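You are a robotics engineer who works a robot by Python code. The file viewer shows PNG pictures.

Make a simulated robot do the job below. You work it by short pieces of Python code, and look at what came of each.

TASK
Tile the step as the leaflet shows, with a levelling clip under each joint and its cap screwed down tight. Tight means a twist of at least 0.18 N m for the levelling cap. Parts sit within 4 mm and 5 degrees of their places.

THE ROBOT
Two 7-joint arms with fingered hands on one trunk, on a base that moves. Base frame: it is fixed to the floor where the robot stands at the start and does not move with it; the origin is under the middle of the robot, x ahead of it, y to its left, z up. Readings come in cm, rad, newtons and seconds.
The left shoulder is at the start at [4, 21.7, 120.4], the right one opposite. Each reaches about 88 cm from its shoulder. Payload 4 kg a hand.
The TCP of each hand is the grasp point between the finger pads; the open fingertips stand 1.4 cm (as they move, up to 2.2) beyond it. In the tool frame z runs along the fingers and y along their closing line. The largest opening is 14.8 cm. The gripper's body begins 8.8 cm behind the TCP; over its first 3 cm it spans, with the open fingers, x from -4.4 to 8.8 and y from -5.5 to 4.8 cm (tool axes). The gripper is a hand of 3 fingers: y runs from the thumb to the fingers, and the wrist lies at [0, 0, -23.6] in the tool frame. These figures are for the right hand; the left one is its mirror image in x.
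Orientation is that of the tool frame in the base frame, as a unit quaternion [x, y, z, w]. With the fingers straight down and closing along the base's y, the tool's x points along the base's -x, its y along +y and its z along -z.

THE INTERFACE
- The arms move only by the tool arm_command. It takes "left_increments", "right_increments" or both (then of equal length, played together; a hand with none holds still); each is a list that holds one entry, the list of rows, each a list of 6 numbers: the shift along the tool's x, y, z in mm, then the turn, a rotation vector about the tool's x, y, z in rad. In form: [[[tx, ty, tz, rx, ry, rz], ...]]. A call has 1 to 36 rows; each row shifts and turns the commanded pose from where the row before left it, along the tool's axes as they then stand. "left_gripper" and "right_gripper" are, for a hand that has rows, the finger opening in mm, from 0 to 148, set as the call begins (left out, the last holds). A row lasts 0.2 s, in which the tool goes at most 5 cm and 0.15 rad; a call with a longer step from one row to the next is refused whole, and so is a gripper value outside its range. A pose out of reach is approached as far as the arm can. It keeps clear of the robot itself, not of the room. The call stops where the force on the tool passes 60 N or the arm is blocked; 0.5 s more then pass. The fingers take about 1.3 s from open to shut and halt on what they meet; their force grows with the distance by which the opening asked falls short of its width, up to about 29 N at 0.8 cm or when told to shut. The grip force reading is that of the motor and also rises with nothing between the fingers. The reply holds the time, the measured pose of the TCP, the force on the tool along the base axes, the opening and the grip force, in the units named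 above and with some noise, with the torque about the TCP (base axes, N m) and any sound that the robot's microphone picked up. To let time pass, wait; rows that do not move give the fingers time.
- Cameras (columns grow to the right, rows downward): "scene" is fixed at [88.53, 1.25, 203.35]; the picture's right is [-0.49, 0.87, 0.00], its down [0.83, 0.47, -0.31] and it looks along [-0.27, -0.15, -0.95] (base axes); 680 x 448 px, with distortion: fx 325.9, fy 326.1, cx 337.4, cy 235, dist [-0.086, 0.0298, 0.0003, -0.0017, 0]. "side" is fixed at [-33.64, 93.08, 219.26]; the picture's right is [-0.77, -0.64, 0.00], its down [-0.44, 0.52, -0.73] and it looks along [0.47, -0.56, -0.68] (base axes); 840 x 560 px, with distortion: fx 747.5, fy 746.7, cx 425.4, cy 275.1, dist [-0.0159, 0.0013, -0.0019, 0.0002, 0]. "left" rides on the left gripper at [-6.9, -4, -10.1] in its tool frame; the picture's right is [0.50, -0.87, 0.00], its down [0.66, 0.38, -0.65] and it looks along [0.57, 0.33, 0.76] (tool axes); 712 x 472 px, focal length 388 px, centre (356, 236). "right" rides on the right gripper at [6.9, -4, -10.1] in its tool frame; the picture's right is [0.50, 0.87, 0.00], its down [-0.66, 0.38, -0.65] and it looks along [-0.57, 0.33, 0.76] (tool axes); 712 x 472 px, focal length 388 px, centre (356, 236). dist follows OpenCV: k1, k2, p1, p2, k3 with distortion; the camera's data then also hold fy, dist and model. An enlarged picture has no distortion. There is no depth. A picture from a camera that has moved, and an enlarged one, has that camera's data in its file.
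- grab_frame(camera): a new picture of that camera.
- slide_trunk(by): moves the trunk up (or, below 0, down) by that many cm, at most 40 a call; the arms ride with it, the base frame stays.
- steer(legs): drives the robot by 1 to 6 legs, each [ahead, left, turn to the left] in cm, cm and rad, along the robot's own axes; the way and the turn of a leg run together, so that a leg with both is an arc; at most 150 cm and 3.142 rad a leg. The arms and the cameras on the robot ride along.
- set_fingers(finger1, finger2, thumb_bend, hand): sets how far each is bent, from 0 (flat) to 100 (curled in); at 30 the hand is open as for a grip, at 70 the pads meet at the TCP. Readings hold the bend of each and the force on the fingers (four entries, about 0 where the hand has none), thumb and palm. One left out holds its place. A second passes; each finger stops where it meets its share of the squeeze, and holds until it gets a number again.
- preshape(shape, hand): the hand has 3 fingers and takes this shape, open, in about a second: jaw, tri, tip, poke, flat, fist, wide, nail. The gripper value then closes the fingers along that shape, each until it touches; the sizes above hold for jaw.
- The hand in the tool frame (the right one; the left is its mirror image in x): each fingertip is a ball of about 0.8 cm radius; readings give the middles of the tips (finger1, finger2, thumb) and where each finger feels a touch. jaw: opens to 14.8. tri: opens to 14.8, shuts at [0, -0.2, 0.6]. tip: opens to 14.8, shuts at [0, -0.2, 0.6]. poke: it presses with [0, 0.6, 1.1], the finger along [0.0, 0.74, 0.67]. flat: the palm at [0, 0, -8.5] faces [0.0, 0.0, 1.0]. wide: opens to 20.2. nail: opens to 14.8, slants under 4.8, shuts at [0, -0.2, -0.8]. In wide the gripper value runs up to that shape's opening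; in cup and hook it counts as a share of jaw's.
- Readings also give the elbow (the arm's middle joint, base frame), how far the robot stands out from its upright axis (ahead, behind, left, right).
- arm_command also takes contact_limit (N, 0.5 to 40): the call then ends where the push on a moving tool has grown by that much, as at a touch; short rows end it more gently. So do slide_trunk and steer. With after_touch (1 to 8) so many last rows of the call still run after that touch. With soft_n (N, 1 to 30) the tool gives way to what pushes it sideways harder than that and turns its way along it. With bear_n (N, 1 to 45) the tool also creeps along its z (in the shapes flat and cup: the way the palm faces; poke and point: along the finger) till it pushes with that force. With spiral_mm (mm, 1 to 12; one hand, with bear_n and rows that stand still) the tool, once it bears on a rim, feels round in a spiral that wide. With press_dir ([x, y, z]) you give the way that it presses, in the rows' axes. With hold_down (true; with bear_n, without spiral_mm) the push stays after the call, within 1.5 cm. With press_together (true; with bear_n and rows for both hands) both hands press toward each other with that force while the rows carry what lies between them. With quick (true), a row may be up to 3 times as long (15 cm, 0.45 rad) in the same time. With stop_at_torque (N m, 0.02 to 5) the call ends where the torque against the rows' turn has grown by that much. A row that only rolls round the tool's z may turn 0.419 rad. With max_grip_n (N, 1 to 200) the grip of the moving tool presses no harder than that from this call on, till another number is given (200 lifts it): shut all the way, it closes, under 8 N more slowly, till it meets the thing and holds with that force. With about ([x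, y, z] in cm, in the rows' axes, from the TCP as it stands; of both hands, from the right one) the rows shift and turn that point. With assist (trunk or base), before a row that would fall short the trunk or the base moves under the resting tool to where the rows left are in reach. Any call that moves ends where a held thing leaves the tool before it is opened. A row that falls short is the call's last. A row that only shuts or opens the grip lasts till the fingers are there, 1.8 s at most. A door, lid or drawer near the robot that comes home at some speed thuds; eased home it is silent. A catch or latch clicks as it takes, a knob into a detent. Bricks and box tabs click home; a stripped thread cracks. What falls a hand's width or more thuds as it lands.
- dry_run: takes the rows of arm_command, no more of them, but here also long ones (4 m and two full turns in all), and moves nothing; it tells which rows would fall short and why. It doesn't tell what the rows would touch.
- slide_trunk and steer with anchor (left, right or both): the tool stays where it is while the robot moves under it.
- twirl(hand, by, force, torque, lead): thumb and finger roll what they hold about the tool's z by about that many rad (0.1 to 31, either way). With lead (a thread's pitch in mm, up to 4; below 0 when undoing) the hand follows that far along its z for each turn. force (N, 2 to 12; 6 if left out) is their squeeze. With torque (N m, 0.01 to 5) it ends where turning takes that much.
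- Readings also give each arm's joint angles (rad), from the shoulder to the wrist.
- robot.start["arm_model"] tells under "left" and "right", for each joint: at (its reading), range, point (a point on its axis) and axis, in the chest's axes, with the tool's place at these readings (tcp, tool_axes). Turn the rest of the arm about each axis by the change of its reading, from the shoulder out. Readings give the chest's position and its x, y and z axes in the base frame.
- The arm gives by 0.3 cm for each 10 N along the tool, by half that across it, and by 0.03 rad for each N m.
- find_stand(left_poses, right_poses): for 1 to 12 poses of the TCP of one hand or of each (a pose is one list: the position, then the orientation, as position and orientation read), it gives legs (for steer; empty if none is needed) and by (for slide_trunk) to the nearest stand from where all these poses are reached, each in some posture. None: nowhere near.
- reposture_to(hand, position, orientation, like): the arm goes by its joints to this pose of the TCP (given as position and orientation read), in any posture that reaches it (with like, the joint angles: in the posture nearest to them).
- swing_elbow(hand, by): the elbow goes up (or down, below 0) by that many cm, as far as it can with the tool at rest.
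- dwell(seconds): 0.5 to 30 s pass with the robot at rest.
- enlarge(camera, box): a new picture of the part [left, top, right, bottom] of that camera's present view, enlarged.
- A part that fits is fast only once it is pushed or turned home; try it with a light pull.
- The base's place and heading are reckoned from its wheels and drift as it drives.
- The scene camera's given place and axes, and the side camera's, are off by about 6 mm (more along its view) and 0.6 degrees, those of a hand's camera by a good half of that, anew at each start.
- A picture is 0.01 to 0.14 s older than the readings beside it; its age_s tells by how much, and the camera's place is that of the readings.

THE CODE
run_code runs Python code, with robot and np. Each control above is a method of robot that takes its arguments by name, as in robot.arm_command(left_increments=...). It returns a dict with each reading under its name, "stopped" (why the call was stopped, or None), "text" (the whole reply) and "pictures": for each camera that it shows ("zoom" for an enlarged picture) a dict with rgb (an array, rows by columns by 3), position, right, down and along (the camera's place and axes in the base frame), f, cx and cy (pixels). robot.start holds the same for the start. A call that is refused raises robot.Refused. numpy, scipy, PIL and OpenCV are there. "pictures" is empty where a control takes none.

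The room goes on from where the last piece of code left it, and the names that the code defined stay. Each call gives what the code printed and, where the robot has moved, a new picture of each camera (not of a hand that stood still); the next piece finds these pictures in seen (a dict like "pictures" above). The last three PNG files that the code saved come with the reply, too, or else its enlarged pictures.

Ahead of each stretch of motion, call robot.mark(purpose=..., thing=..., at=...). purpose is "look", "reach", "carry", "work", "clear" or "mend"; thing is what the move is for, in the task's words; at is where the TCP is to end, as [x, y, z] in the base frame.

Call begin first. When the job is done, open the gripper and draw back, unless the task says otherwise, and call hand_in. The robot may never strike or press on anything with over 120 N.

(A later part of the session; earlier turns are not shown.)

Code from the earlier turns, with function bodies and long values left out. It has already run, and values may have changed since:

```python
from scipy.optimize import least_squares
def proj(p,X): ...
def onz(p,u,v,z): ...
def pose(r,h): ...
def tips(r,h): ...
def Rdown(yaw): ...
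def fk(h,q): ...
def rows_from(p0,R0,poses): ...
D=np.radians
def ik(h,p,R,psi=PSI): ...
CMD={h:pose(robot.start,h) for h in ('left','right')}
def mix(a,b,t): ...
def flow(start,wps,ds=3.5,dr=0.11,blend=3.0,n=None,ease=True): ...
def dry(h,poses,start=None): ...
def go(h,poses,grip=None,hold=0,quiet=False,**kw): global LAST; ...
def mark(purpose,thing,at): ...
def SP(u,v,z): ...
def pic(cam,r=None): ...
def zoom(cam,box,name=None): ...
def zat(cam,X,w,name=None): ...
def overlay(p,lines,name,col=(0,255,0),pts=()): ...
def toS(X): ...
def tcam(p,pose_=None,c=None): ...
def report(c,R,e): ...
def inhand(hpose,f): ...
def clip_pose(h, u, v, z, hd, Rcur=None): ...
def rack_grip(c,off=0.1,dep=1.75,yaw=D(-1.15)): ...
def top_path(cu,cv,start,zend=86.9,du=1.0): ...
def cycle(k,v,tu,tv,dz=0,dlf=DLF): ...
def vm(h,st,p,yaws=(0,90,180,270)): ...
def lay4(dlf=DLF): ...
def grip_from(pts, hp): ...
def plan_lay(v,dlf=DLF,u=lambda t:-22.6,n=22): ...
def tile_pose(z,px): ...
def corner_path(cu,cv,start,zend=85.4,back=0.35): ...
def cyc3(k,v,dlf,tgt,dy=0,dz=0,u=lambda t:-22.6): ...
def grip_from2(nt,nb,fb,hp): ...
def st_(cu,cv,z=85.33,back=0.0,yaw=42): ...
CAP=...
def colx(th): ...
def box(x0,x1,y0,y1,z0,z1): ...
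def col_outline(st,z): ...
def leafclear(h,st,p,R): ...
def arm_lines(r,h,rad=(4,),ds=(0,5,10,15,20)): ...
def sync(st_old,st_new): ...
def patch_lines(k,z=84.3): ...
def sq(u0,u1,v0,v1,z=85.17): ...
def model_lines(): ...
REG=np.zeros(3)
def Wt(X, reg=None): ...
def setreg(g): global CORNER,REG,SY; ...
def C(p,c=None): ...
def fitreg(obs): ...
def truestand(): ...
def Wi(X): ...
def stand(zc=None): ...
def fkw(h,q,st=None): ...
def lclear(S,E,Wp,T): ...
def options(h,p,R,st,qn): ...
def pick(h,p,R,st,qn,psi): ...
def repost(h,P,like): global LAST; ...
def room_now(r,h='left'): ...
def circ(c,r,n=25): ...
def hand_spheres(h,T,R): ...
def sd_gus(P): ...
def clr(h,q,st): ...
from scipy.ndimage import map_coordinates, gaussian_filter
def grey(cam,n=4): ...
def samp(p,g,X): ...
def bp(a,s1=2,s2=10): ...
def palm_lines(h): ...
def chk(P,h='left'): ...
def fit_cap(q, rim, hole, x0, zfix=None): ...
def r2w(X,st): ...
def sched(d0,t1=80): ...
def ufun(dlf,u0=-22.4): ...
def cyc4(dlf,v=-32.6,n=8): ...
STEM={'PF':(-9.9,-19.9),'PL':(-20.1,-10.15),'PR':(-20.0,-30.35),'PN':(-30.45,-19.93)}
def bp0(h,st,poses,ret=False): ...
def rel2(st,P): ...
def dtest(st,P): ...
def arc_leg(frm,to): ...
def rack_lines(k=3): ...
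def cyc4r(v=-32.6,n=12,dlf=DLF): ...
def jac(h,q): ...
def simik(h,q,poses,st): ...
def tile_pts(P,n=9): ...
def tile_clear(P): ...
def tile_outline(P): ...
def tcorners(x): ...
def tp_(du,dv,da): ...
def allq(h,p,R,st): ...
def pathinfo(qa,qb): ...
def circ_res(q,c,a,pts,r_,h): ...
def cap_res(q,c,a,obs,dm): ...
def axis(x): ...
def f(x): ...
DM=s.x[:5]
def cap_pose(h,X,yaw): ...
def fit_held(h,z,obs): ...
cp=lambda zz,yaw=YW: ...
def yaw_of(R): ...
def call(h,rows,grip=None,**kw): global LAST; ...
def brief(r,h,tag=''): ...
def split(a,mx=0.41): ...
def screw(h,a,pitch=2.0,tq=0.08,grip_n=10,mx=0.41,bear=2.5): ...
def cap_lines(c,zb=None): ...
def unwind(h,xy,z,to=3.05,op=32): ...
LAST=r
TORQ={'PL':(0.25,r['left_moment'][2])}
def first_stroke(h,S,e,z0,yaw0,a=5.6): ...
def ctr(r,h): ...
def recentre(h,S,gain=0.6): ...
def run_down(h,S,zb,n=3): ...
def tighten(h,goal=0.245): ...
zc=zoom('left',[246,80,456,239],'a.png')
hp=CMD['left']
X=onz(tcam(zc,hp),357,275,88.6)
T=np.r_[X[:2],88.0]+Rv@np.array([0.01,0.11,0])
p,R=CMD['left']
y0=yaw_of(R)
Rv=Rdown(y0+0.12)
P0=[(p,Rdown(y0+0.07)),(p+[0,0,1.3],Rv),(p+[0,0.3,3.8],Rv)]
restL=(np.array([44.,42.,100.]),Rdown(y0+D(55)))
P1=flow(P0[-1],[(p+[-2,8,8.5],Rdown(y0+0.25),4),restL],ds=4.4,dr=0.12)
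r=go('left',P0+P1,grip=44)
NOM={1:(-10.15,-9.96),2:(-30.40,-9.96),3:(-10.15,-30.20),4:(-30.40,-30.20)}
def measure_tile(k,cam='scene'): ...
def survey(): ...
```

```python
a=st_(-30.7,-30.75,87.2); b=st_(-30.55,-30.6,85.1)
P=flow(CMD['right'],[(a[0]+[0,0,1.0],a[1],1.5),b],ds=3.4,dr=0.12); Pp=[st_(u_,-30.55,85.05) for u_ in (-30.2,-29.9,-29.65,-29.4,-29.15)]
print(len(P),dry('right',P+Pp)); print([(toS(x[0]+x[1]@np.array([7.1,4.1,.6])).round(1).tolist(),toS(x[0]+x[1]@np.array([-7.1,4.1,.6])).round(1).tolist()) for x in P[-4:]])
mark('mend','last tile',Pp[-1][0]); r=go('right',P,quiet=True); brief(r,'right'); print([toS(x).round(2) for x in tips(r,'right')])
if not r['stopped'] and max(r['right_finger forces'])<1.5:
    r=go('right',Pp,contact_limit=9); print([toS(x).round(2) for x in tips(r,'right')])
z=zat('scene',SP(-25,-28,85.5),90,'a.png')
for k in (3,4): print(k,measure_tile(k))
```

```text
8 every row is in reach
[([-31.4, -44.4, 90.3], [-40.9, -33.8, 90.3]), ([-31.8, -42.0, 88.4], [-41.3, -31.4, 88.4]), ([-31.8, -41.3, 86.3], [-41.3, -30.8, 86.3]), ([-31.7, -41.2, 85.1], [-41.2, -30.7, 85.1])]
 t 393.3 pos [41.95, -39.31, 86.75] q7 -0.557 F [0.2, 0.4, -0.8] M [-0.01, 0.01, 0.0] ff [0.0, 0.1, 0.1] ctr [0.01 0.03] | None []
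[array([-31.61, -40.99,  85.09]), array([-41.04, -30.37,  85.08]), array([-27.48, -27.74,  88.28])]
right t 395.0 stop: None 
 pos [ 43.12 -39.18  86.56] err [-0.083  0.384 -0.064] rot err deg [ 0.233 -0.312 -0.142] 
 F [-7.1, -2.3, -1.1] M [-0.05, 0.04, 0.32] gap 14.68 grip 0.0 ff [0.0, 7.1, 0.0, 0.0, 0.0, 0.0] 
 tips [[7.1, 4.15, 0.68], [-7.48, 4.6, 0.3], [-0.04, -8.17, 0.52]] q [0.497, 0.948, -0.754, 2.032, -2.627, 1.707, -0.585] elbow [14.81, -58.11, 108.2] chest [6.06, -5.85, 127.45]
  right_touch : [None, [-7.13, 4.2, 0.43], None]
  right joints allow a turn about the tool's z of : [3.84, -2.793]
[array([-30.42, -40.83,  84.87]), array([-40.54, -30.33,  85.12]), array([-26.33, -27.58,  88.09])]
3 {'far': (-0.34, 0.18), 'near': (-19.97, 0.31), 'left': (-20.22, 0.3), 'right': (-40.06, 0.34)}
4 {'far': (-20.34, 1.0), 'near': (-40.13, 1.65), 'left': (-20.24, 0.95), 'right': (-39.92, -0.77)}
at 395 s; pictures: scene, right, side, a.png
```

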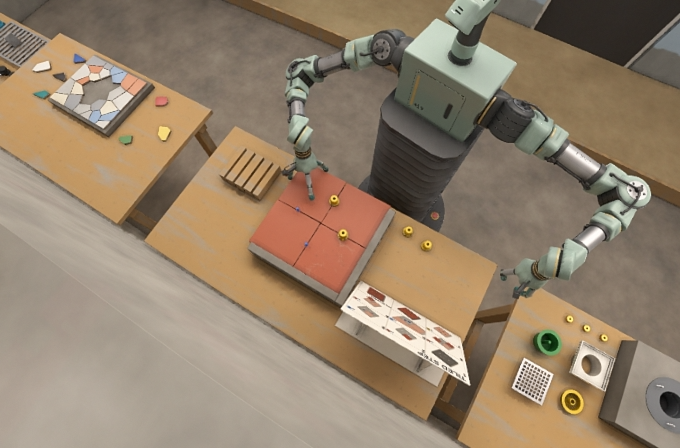

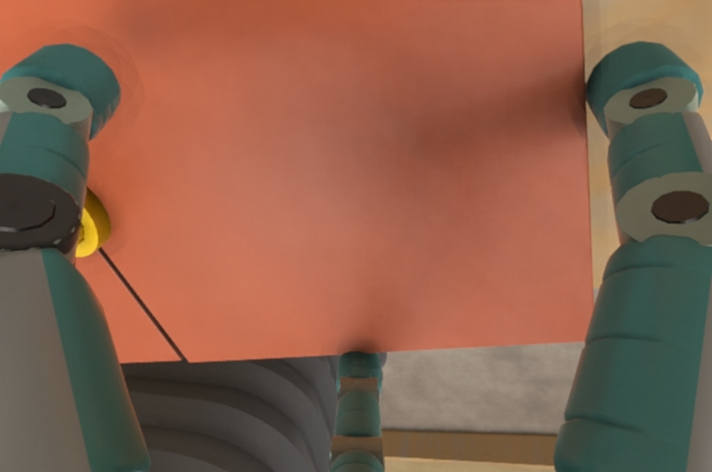

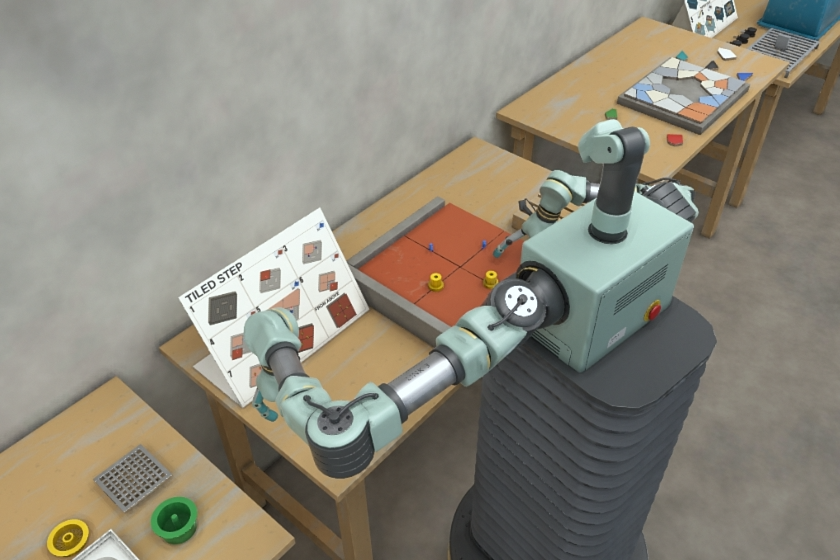

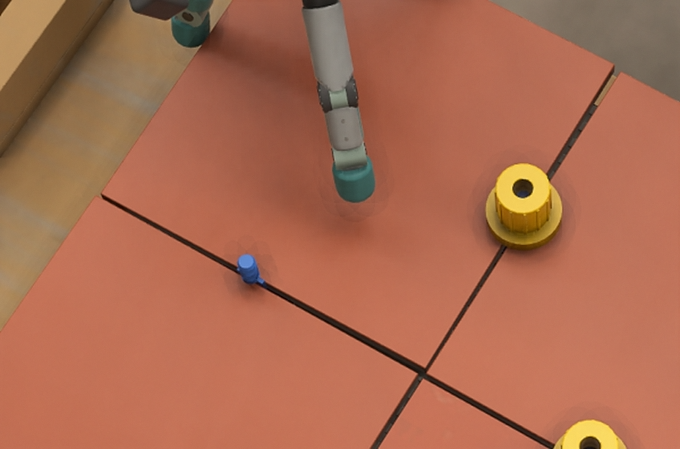

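```python
REG_A=REG.copy(); ts=truestand(); setreg([0,0,0])
STEM['PR']=(-20.1,-30.35)
for dth in (0,8,12,16,20,25):
    s=(ts[0],ts[1],ts[2]+D(dth),127.4); o={}
    for k,p_ in (('A',CAP['A']+[0,0,2.8]),('B',CAP['B']+[0,0,2.8]),('PF',SP(*STEM['PF'],88)),('PR',SP(*STEM['PR'],88))):
        o[k]=max(round(float(bp0('right',s,[(p_+[0,0,7],Rdown(D(y))),(p_,Rdown(D(y)))])),2) for y in (0,120,240))
    print(dth,round(33.2-ts[0]-colx(s[2]),1),o)
setreg(REG_A)
```

```text
Traceback (most recent call last):
  File "code197", line 7, in <genexpr>
    o[k]=max(round(float(bp0('right',s,[(p_+[0,0,7],Rdown(D(y))),(p_,Rdown(D(y)))])),2) for y in (0,120,240))
                         ~~~^^^^^^^^^^^^^^^^^^^^^^^^^^^^^^^^^^^^^^^^^^^^^^^^^^^^^^^
  File "code144", line 5, in bp0
    m=margins(h,st,p,R)
  File "code17", line 45, in margins
    pc,Rc=to_chest(st,p,R); s=ik(h,pc,Rc)
                              ~~^^^^^^^^^
  File "code17", line 22, in ik
    Rw=np.transpose(Rs@rv(A[3],q4),(0,2,1))@R@T0.T; zz=Rw[:,:,2]
                                                       ~~^^^^^^^
IndexError: too many indices for array: array is 2-dimensional, but 3 were indexed
at 395 s; pictures: none, as the robot has not moved
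```

```python
setreg(REG_A); T0=fk('right',np.zeros(7))[1]; print(T0.round(2),np.abs(T0-fk('left',np.zeros(7))[1]).max())
qr=np.array(LAST['right_joint angles']); Tt,Rt_,_,_=fk('right',qr); qq=ik('right',Tt,Rt_)[0].reshape(-1,7); print(qq[np.abs(qq-qr).sum(1).argmin()].round(2),qr)
ts=truestand(); setreg([0,0,0])
try:
    for dth in (0,8,12,16,20,25):
        s=(ts[0],ts[1],ts[2]+D(dth),127.4); o={}
        for k,p_ in (('A',CAP['A']+[0,0,2.8]),('B',CAP['B']+[0,0,2.8]),('PF',SP(*STEM['PF'],88)),('PR',SP(*STEM['PR'],88))):
            o[k]=max(round(float(bp0('right',s,[(p_+[0,0,7],Rdown(D(y))),(p_,Rdown(D(y)))])),2) for y in (0,120,240))
        print(dth,round(33.2-ts[0]-colx(s[2]),1),o)
finally: setreg(REG_A)
```

```text
[[-0.  1.  0.]
 [ 1.  0. -0.]
 [-0.  0. -1.]] 8.663262685026864e-05
[ 0.48  0.93 -0.72  2.03 -2.65  1.73 -0.61] [ 0.497  0.948 -0.754  2.032 -2.627  1.707 -0.585]
0 5.3 {'A': 0.14, 'B': -0.09, 'PF': 0.49, 'PR': 0.74}
8 6.1 {'A': 0.27, 'B': 0.05, 'PF': 0.73, 'PR': 0.7}
12 5.9 {'A': 0.33, 'B': 0.12, 'PF': 0.79, 'PR': 0.71}
16 5.5 {'A': 0.39, 'B': 0.18, 'PF': 0.79, 'PR': 0.7}
20 5.2 {'A': 0.46, 'B': 0.25, 'PF': 0.77, 'PR': 0.64}
25 4.9 {'A': 0.5, 'B': 0.34, 'PF': 0.75, 'PR': 0.58}
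at 395 s; pictures: none, as the robot has not moved
```

```python
SG={'left':1,'right':-1}
def unwind(h,xy,z,to=3.05,op=32):
    p,R=CMD[h]; tgt=(np.r_[xy[:2],z],Rdown(yaw_of(R))); rows=rows_from(p,R,[tgt])
    a=to-SG[h]*LAST[h+'_joint angles'][6]
    rows+=[[0,0,0,0,0,-x] for x in split(a)]
    r=call(h,rows,grip=op); CMD[h]=(tgt[0],Rdown(yaw_of(R)+a)); brief(r,h,'unwound'); return r
def screw(h,a,pitch=3.0,tq=0.08,grip_n=10,mx=0.41,bear=2.5):
    p,R=CMD[h]; q70=LAST[h+'_joint angles'][6]
    rows=[[0]*6]+[[0,0,pitch*x/(2*np.pi),0,0,x] for x in split(a,mx)]
    r=call(h,rows,grip=0,max_grip_n=grip_n,bear_n=bear,stop_at_torque=tq); done=SG[h]*(q70-r[h+'_joint angles'][6])
    CMD[h]=(np.r_[p[:2],r[h+'_position'][2]],Rdown(yaw_of(R)-a))
    if r['stopped']: CMD[h]=pose(r,h)
    brief(r,h,'turned %.2f'%done); return r
def brief(r,h,tag=''):
    print(tag,'t',r['t'],'pos',r[h+'_position'],'q7',r[h+'_joint angles'][6],'F',r[h+'_wrist_force'],'M',r[h+'_moment'],'ff',[r[h+'_finger forces'][i] for i in(0,1,4)],'ctr',ctr(r,h).round(2),'|',r['stopped'],[(k,r[k]) for k in r if k not in robot.start and not any(w in k for w in('touch','allow','pictures','stopped in','mean'))])
c=stand(); st2=(c[0],c[1],c[2]+D(20),c[3]); qn_=np.array([1.3,.5,-1.5,1.3,-2.3,1.7,-1.5])
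for nm,p_ in (('B',Wt(CAP['B'])+[0,0,8]),('A',Wt(CAP['A'])+[0,0,8]),('PF',SP(*STEM['PF'],95)),('PR',SP(*STEM['PR'],95))):
    print(nm,[(yw,pick('right',p_,Rdown(D(yw)),st2,qn_,-85)[1][6].round(2)) for yw in (-140,-90,-40,0,40)])
print(pick('right',SP(*STEM['PF'],95),Rdown(D(-40)),st2,qn_,-85)[1:3])
```

```text
B [(-140, np.float64(0.63)), (-90, np.float64(-0.25)), (-40, np.float64(-1.12)), (0, np.float64(-1.82)), (40, np.float64(-2.52))]
A [(-140, np.float64(0.72)), (-90, np.float64(-0.15)), (-40, np.float64(-1.02)), (0, np.float64(-1.72)), (40, np.float64(-2.42))]
PF [(-140, np.float64(-0.45)), (-90, np.float64(-1.32)), (-40, np.float64(-2.19)), (0, np.float64(-2.89)), (40, np.float64(2.69))]
PR [(-140, np.float64(-0.46)), (-90, np.float64(-1.33)), (-40, np.float64(-2.2)), (0, np.float64(-2.9)), (40, np.float64(2.68))]
(array([ 1.295,  0.806, -1.398,  1.451, -2.335,  1.839, -2.193]), array([ 44.778, -44.857, 120.527]))
at 395 s; pictures: none, as the robot has not moved
```

```python
p,R=CMD['right']; Rv=Rdown(D(-135))
P0=[(p+[-.7,-.3,.2],R),(p+[-1.3,-.6,2.0],R),(p+[-1.0,-0.5,5.5],mix((p,R),(p,Rv),0.4)[1]),(p+[-0.5,0,8.0],mix((p,R),(p,Rv),0.8)[1]),(p+[-0.3,0.2,9.0],Rv)]
mark('clear','last tile',P0[-1][0]); r=go('right',P0,quiet=True); print(r['stopped'])
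print(4,measure_tile(4))
cB=Wt(CAP['B']); st0=LAST['robot x, y, heading']; CMD['left']=pose(LAST,'left')
mark('reach','levelling cap',cB+[0,0,2.8]); r=robot.steer(legs=[[0,0,D(20)]]); LAST=r; print(r['stopped'],r['robot x, y, heading']); sync(st0,r['robot x, y, heading'])
pr=pic('right'); overlay(pr,model_lines()+cap_lines(SP(-30.2,-20,85.17)),'a.png')
hv=(cB+[0,0,8.0],Rdown(D(-65)))
P=flow(CMD['right'],[(cB+[1,-5,13.5],Rdown(D(-70)),4),hv],ds=4.2,dr=0.12); print(len(P),dry('right',P+[(cB+[0,0,2.7],hv[1])]),[x[0].round(0).tolist() for x in P])
```

```text
None
4 {'far': (-20.34, 1.02), 'near': (-40.2, 1.05), 'left': (-20.25, 0.94), 'right': (-40.13, 1.16)}
None [6.25, -6.19, 0.194]
left pred-meas [ 0.38 -0.26 -0.02] [ 0.06  0.22 -0.08]
right pred-meas [ 0.08 -0.79 -0.11] [-0.17  0.27  0.42]
12 every row is in reach [[52.0, -23.0, 95.0], [51.0, -19.0, 95.0], [50.0, -15.0, 95.0], [48.0, -12.0, 95.0], [47.0, -8.0, 95.0], [46.0, -4.0, 94.0], [45.0, -0.0, 94.0], [44.0, 3.0, 94.0], [43.0, 7.0, 93.0], [42.0, 10.0, 91.0], [42.0, 12.0, 89.0], [42.0, 13.0, 88.0]]
at 398 s; pictures: scene, right, left, side, a.png
```

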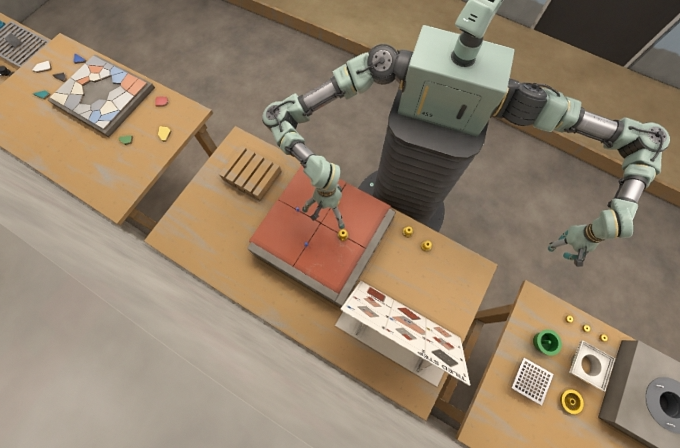

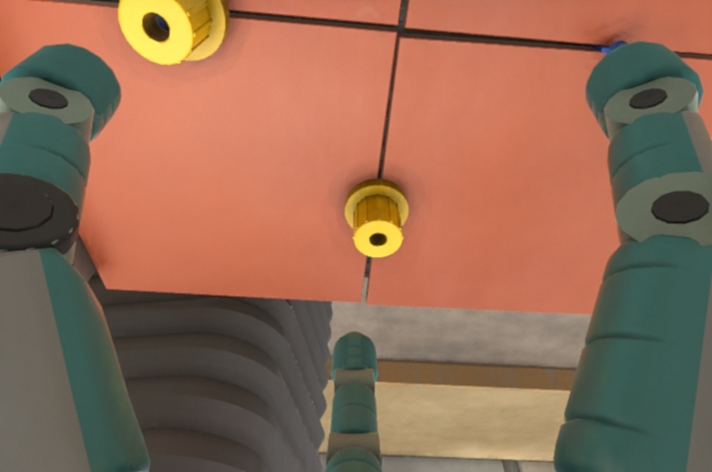

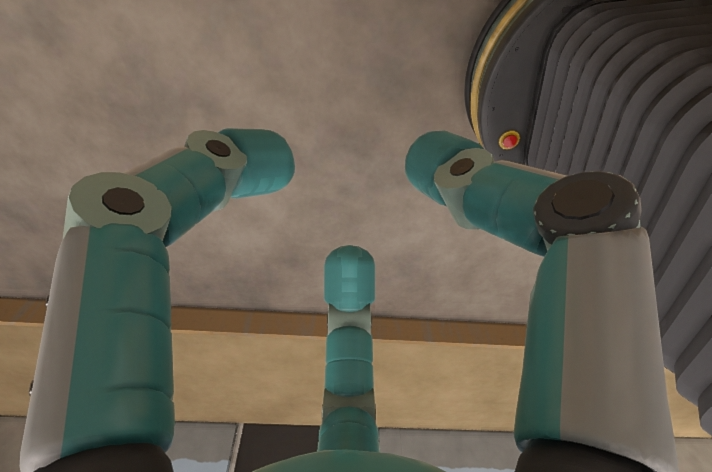

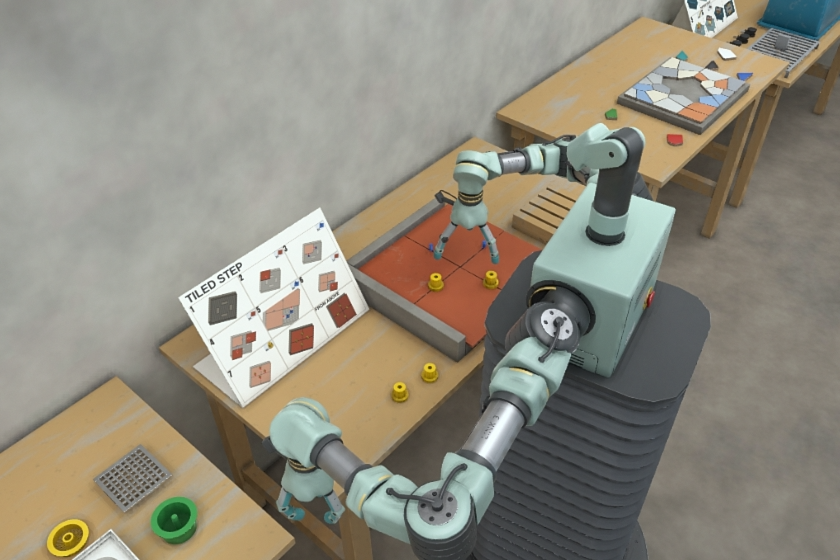

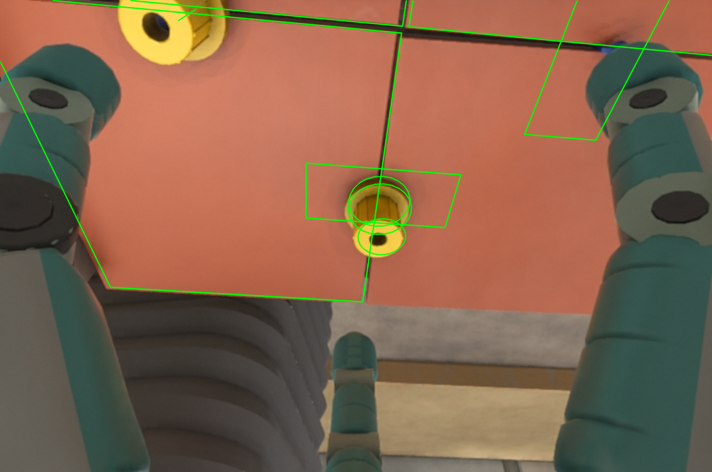

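```python
CMD['right']=pose(LAST,'right')
P=flow(CMD['right'],[(cB+[1,-5,13.5],Rdown(D(-70)),4),hv],ds=4.2,dr=0.12)
mark('reach','levelling cap',cB+[0,0,2.8]); r=go('right',P,grip=40)
zc=zat('right',cB+[0,0,2],220); overlay(zc,cap_lines(cB),'a.png')
```

```text
right t 401.5 stop: None 
 pos [41.6  13.22 87.98] err [-0.057 -0.222 -0.02 ] rot err deg [ 0.186 -0.311 -0.178] 
 F [-0.8, 0.8, -0.5] M [0.0, 0.0, -0.02] gap 4.1 grip 0.1 ff [0.0, 0.0, 0.1, 0.0, 0.0, 0.0] 
 tips [[2.4, 1.39, 0.61], [-2.36, 1.38, 0.61], [0.02, -2.85, 0.63]] q [1.203, -0.07, -1.651, 1.552, -2.522, 1.831, -0.738] elbow [45.99, -14.39, 114.23] chest [6.13, -5.71, 127.57]
  right joints allow a turn about the tool's z of : [4.014, -2.618]
at 401 s; pictures: scene, right, side, a.png
```

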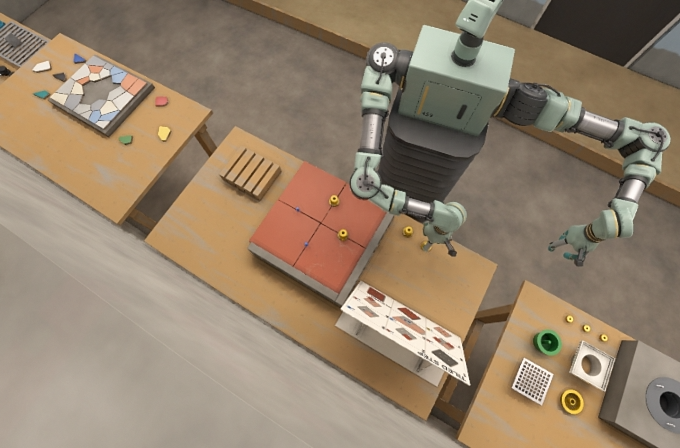

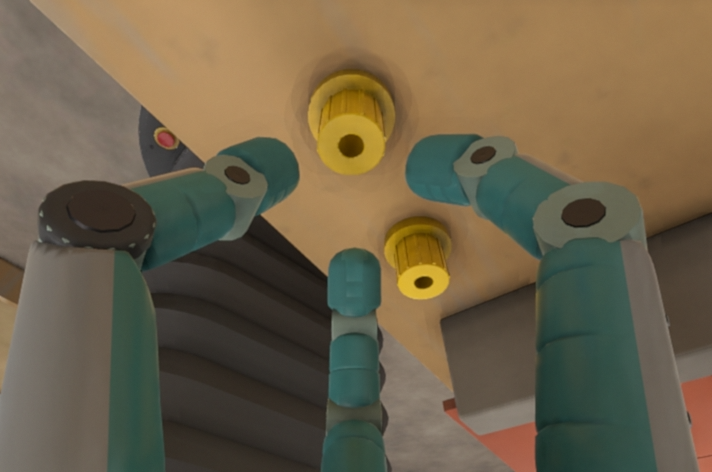

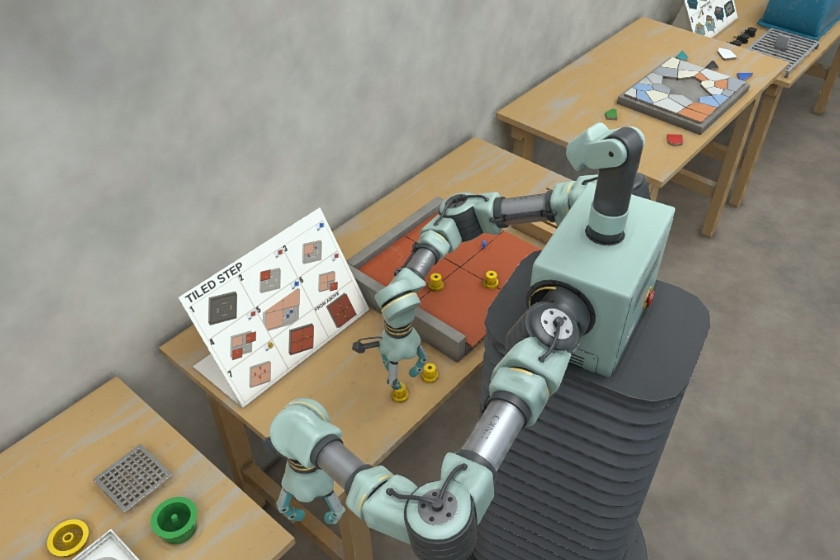

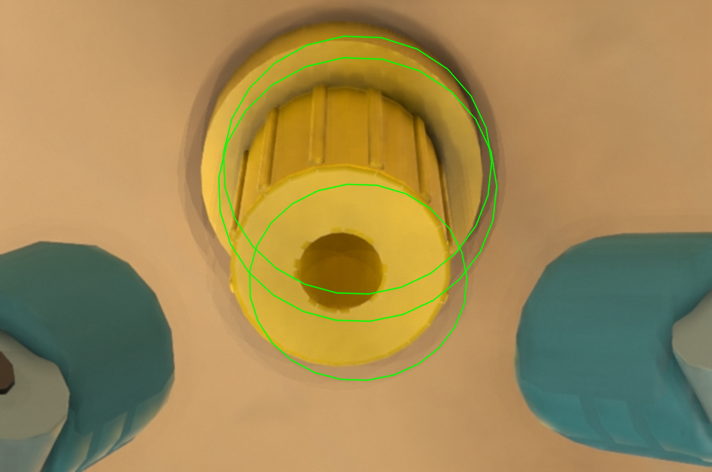

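```python
hp=CMD['right']; X=onz(tcam(zc,hp),341,270,83.4); print(X,X-hp[0]); XA=onz(tcam(pic('right'),hp),423,282,83.4); print('A',XA,Wt(CAP['A']))
Rv=hp[1]; g=np.r_[X[:2],82.85]+Rv@np.array([0,0.05,0])
mark('reach','levelling cap',g)
r=go('right',[(np.r_[(hp[0]+(g-hp[0])*.7)[:2],86.9],Rv),(g+[0,0,2.2],Rv),(g+[0,0,0.7],Rv),(g,Rv)],quiet=True); print(r['stopped'],r['right_wrist_force'])
za=zoom('right',[246,110,456,269],'a.png')
r=go('right',[],grip=0,hold=2,max_grip_n=10,quiet=True); brief(r,'right','grip')
zb=zoom('right',[246,110,456,269],'b.png')
```

```text
[41.721 13.808 83.4  ] [ 0.064  0.366 -4.6  ]
A [40.117  4.891 83.4  ] [40.075  4.492 80.   ]
None [0.2, -0.2, 0.1]
grip t 404.1 pos [41.62, 13.49, 82.91] q7 -0.73 F [-0.4, 0.1, 0.5] M [0.0, 0.01, -0.02] ff [9.1, 9.6, 8.8] ctr [-0.07 -0.14] | None []
at 404 s; pictures: scene, right, side, a.png, b.png
```

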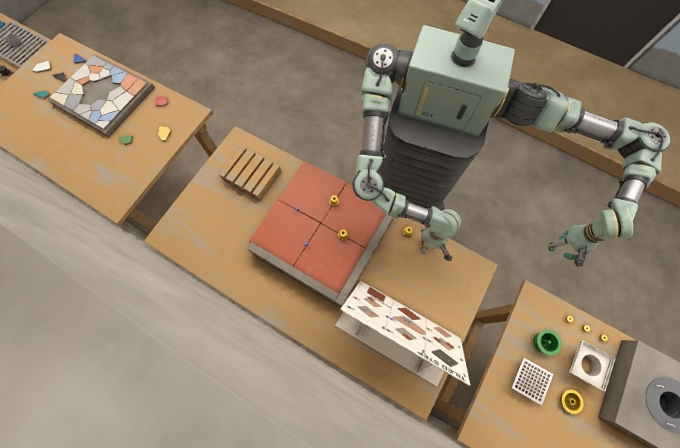

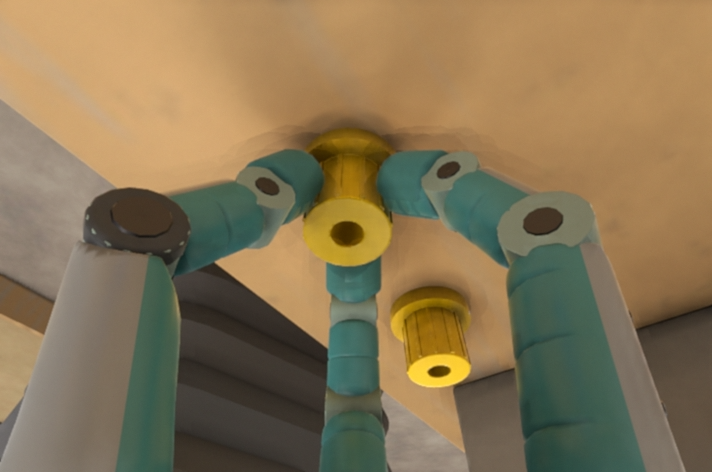

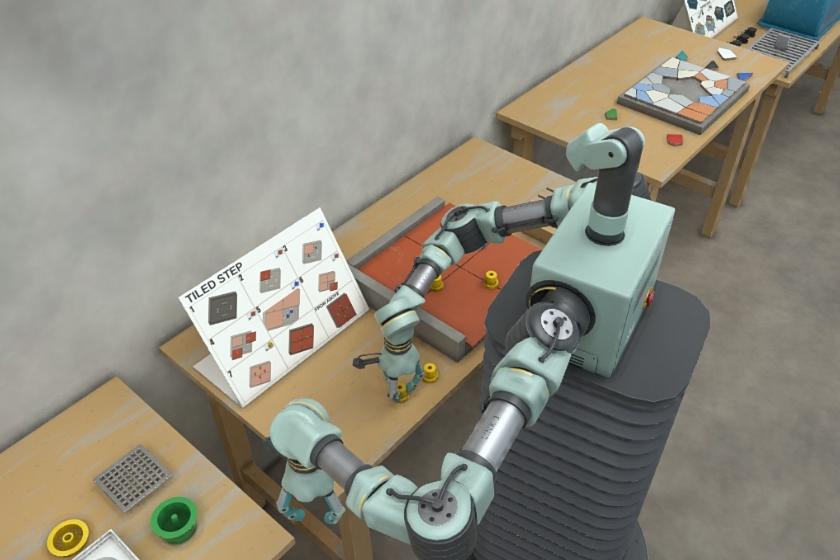

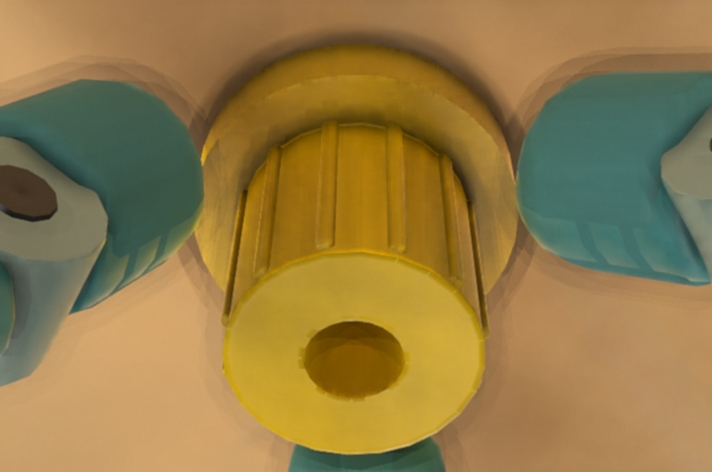

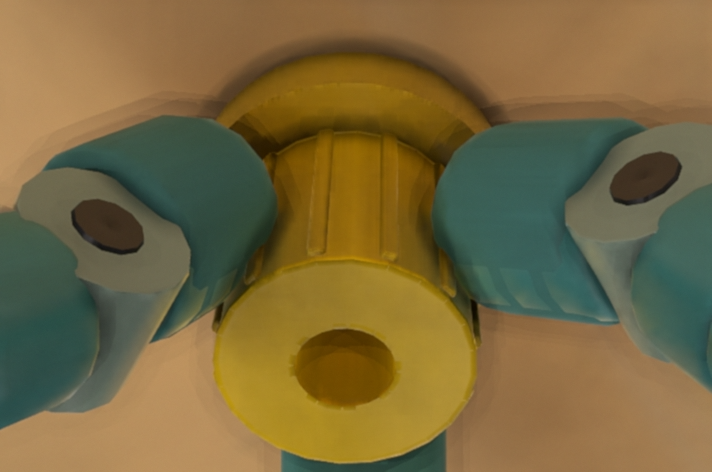

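```python
YW=D(-6); p,R=CMD['right']; hv=(SP(-9.95,-19.95,96.0),Rdown(YW))
P=flow(CMD['right'],[(p+[0.2,-0.3,5],R,1.5),(p+[4,-8,12.5],Rdown(yaw_of(R)+D(12)),6),hv],ds=4.2,dr=0.12); print(len(P),dry('right',P+[(hv[0]-[0,0,8.3],hv[1])]),chk(P,'right').min(0))
mark('carry','levelling cap',hv[0]-[0,0,6.8]); r=go('right',P,hold=1)
zcap=zoom('right',[246,110,456,269],'a.png'); zst=zoom('right',[286,50,416,136],'b.png')
```

```text
15 every row is in reach [13.9 27.7]
right t 408.2 stop: None 
 pos [ 65.52 -26.71  96.05] err [-0.085 -0.3    0.05 ] rot err deg [ 0.     0.    -0.162] 
 F [0.3, -0.5, 0.7] M [0.0, 0.01, 0.0] gap 2.26 grip 10.4 ff [8.8, 9.4, 0.0, 0.0, 8.8, 0.1] 
 tips [[1.5, 0.88, 0.61], [-1.62, 0.9, 0.57], [0.0, -2.01, 0.62]] q [1.602, 0.806, -1.883, 1.478, -1.967, 1.527, -2.623] elbow [45.64, -44.75, 127.49] chest [6.2, -5.9, 127.42]
  right_touch : [[0.99, 0.73, 0.62], [-1.21, 0.7, 0.59], [-0.01, -1.44, 0.56]]
  right joints allow a turn about the tool's z of : [6.109, -0.349]
at 408 s; pictures: scene, right, side, a.png, b.png
```

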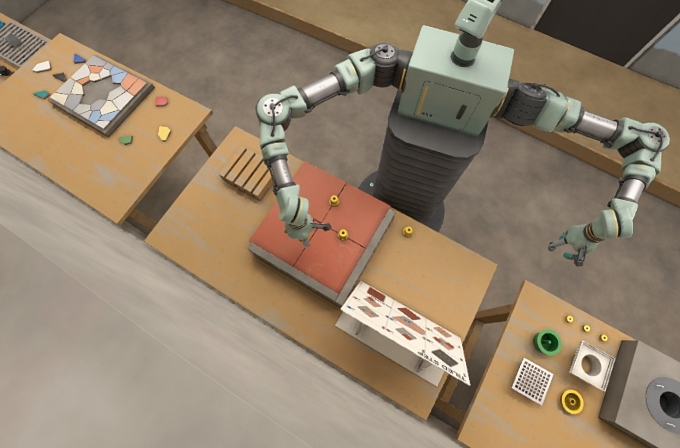

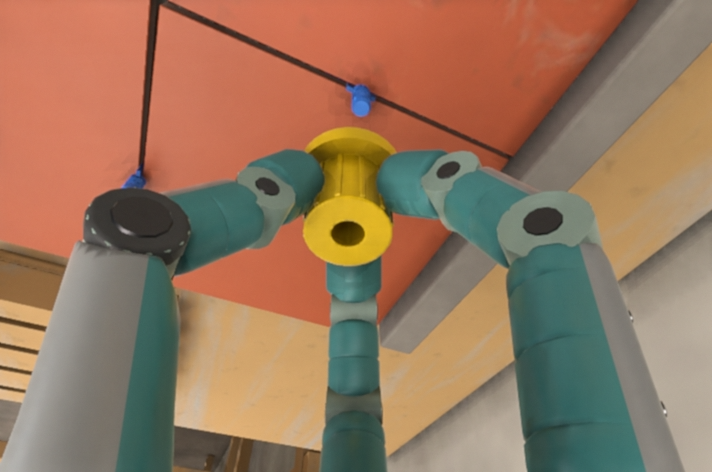

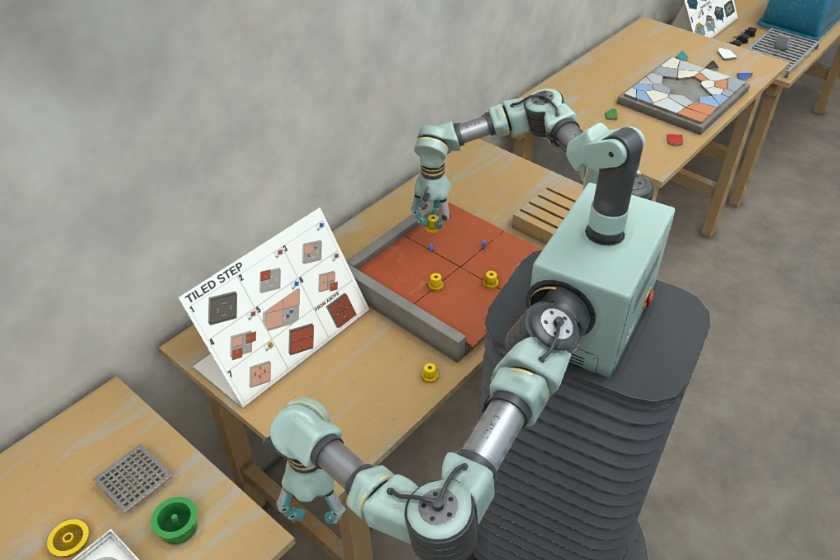

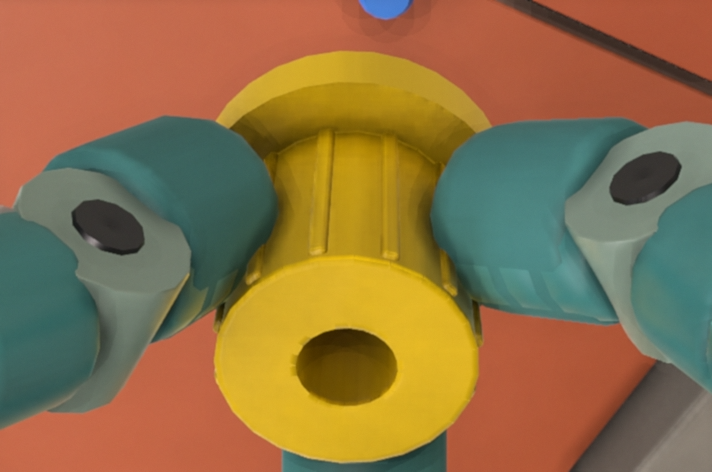

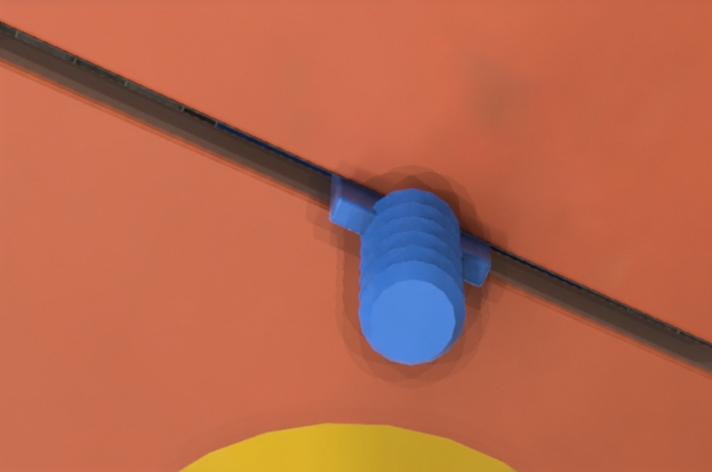

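```python
def set_cap(h,zst,px,zcap,obs):
    hp=CMD[h]; q=tcam(zst,hp); dzb=LAST[h+'_position'][2]-hp[0][2]
    top=onz(q,*px,87.3-dzb*0.5); c,a=fit_held(h,zcap,obs); qc=tcam(zcap)
    s=least_squares(lambda x:cap_res(qc,x,np.array([0,0,-1.]),obs,DM),[0,0,2.8]); print('upright fit',s.x,np.abs(s.fun).max())
    c=(c+s.x)/2; R=hp[1]; print('stem',top,toS(top),'cap',toS(hp[0]+R@c))
    Tc=np.r_[top[:2],0]-np.r_[(R@c)[:2],0]; off=c[2]-dzb
    mark('carry','levelling cap',Tc+[0,0,86.4+off])
    r=go(h,[(Tc+[0,0,z_+off],R) for z_ in (92.0,89.8,88.3,87.8)],quiet=True)
    r=go(h,[(Tc+[0,0,z_+off],R) for z_ in (87.45,87.1,86.75,86.5,86.35)],contact_limit=3,quiet=True); brief(r,h); print('cap bottom',r[h+'_position'][2]-c[2])
    CMD[h]=(np.r_[Tc[:2],r[h+'_position'][2]],R); return top,c,r
q=tcam(zst,CMD['right'])
print('joint',[toS(onz(q,u,v,85.17)).round(2) for u,v in ((0,22),(0,64),(712,345),(712,383))],'web',[toS(onz(q,u,v,85.53)).round(2) for u,v in ((340,197),(330,220),(490,262),(479,286))])
obs=dict(A=[(352,52),(300,61),(405,60)],B=[(352,83),(300,91),(405,91)],D=[(347,257),(215,360),(350,462),(479,362)],E=[(346,329),(297,366),(347,405),(397,366)])
top,c,r=set_cap('right',zst,(412,321),zcap,obs); za=zoom('right',[246,80,456,269],'a.png')
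```

```text
joint [array([-13.97, -19.48,  85.17]), array([-13.86, -19.83,  85.17]), array([ -6.51, -19.46,  85.17]), array([ -6.31, -19.81,  85.17])] web [array([-10.56, -19.53,  85.53]), array([-10.56, -19.77,  85.53]), array([ -9.  , -19.5 ,  85.53]), array([ -8.99, -19.76,  85.53])]
cap [-0.118 -0.101  2.849] [ 0.016 -0.033 -0.999] 0.020674456763491222
upright fit [-0.151 -0.161  2.952] 0.06939010932958034
stem [ 65.802 -26.149  87.275] [ -9.757 -19.687  87.275] cap [-10.093 -20.072  93.099]
 t 411.2 pos [65.88, -26.21, 89.41] q7 -2.597 F [-0.3, -0.6, 1.1] M [0.03, -0.02, -0.01] ff [8.3, 9.2, 8.4] ctr [-0.1  -0.09] | stopped in row 5 (right hand): the force on the tool changed by as much as was asked; the commanded pose now lies on the row's line, as far along as the tool got []
cap bottom 86.5093193433961
at 411 s; pictures: scene, right, side, a.png
```

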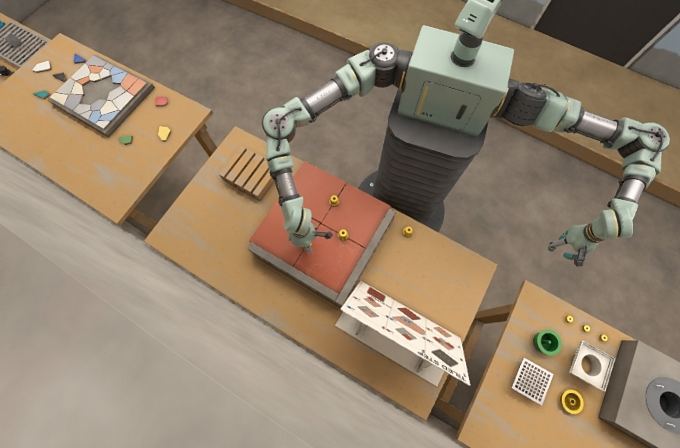

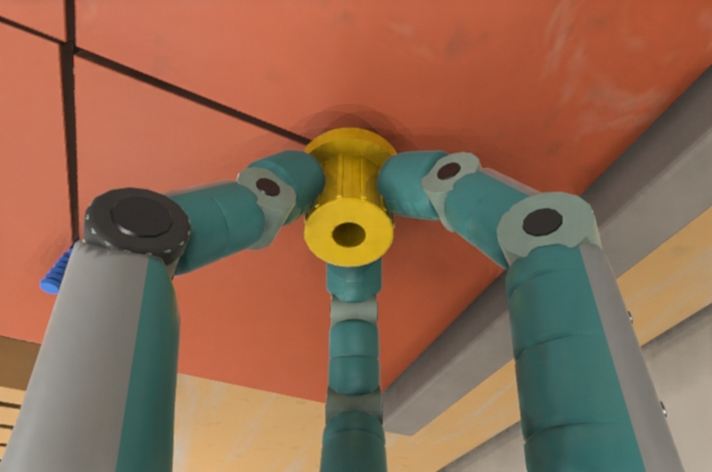

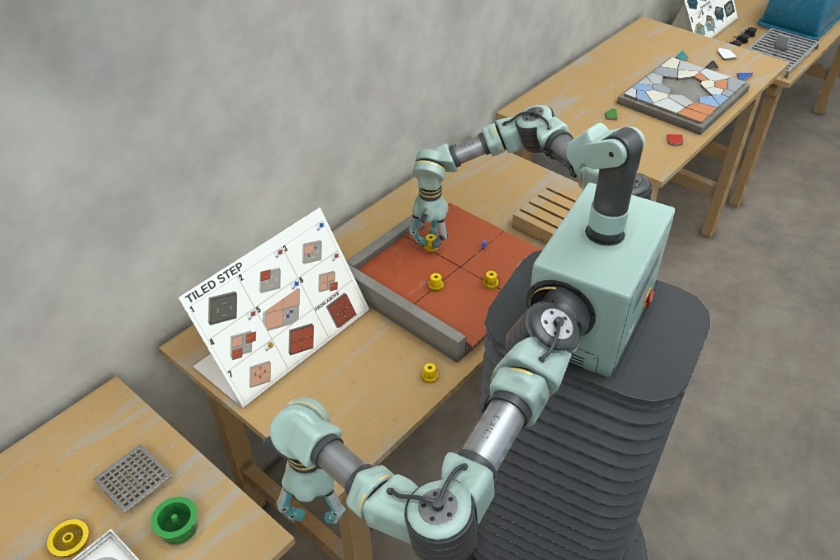

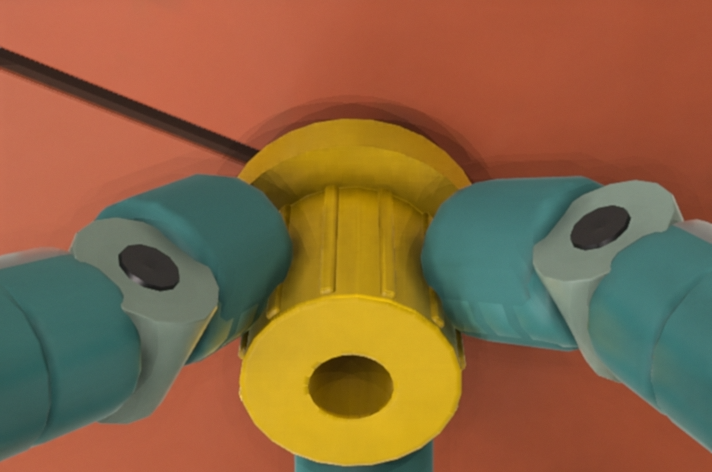

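```python
p,R=CMD['right']; e=(-0.1,-0.11); S0=np.r_[p[:2]+(R@np.array([*e,0]))[:2],0]
mark('work','levelling cap',S0+[0,0,88.0]); r=first_stroke('right',S0,e,p[2],YW)
za=zoom('right',[246,80,456,269],'a.png')
if not r['stopped']:
    S0,zb_,r=run_down('right',S0,86.17)
zb=zoom('right',[246,80,456,269],'b.png'); zd=zat('side',S0+[0,0,87],60,'c.png')
```

```text
first t 415.5 pos [65.93, -25.97, 89.12] q7 2.669 F [-0.2, -0.9, 2.2] M [-0.04, 0.01, 0.05] ff [7.7, 9.6, 9.4] ctr [-0.01 -0.08] | None []
unwound t 419.3 pos [65.75, -26.14, 88.92] q7 -2.704 F [0.3, 0.7, 0.5] M [-0.02, -0.01, -0.02] ff [0.1, 0.0, 0.0] ctr [-0.08  0.06] | None []
turned 5.48 t 425.1 pos [65.84, -26.21, 88.42] q7 2.773 F [-1.6, 0.1, 0.1] M [-0.01, 0.02, 0.02] ff [4.9, 6.5, 5.2] ctr [-0.19 -0.11] | None []
   centre [ 65.81 -26.07   0.  ]
unwound t 429.1 pos [65.84, -26.24, 88.81] q7 -2.721 F [0.2, 0.1, 0.8] M [-0.02, 0.0, 0.01] ff [0.0, 0.1, 0.0] ctr [0.01 0.06] | None []
turned 5.50 t 435.0 pos [65.74, -26.32, 88.42] q7 2.779 F [-0.7, -1.0, 0.7] M [0.07, -0.01, 0.02] ff [5.4, 4.6, 5.4] ctr [-0.03  0.02] | None []
   centre [ 65.79 -26.21   0.  ]
unwound t 439.6 pos [65.72, -26.44, 88.31] q7 -2.754 F [-0.2, -0.1, -0.3] M [0.03, 0.01, -0.02] ff [0.0, 0.0, 0.0] ctr [-0.08 -0.05] | None []
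turned 5.51 t 445.4 pos [65.71, -26.25, 87.75] q7 2.758 F [0.0, 0.6, 1.4] M [0.01, -0.02, 0.04] ff [5.6, 5.1, 6.4] ctr [ 0.11 -0.04] | None []
   centre [ 65.8  -26.23   0.  ]
at 445 s; pictures: scene, right, side, a.png, b.png, c.png
```

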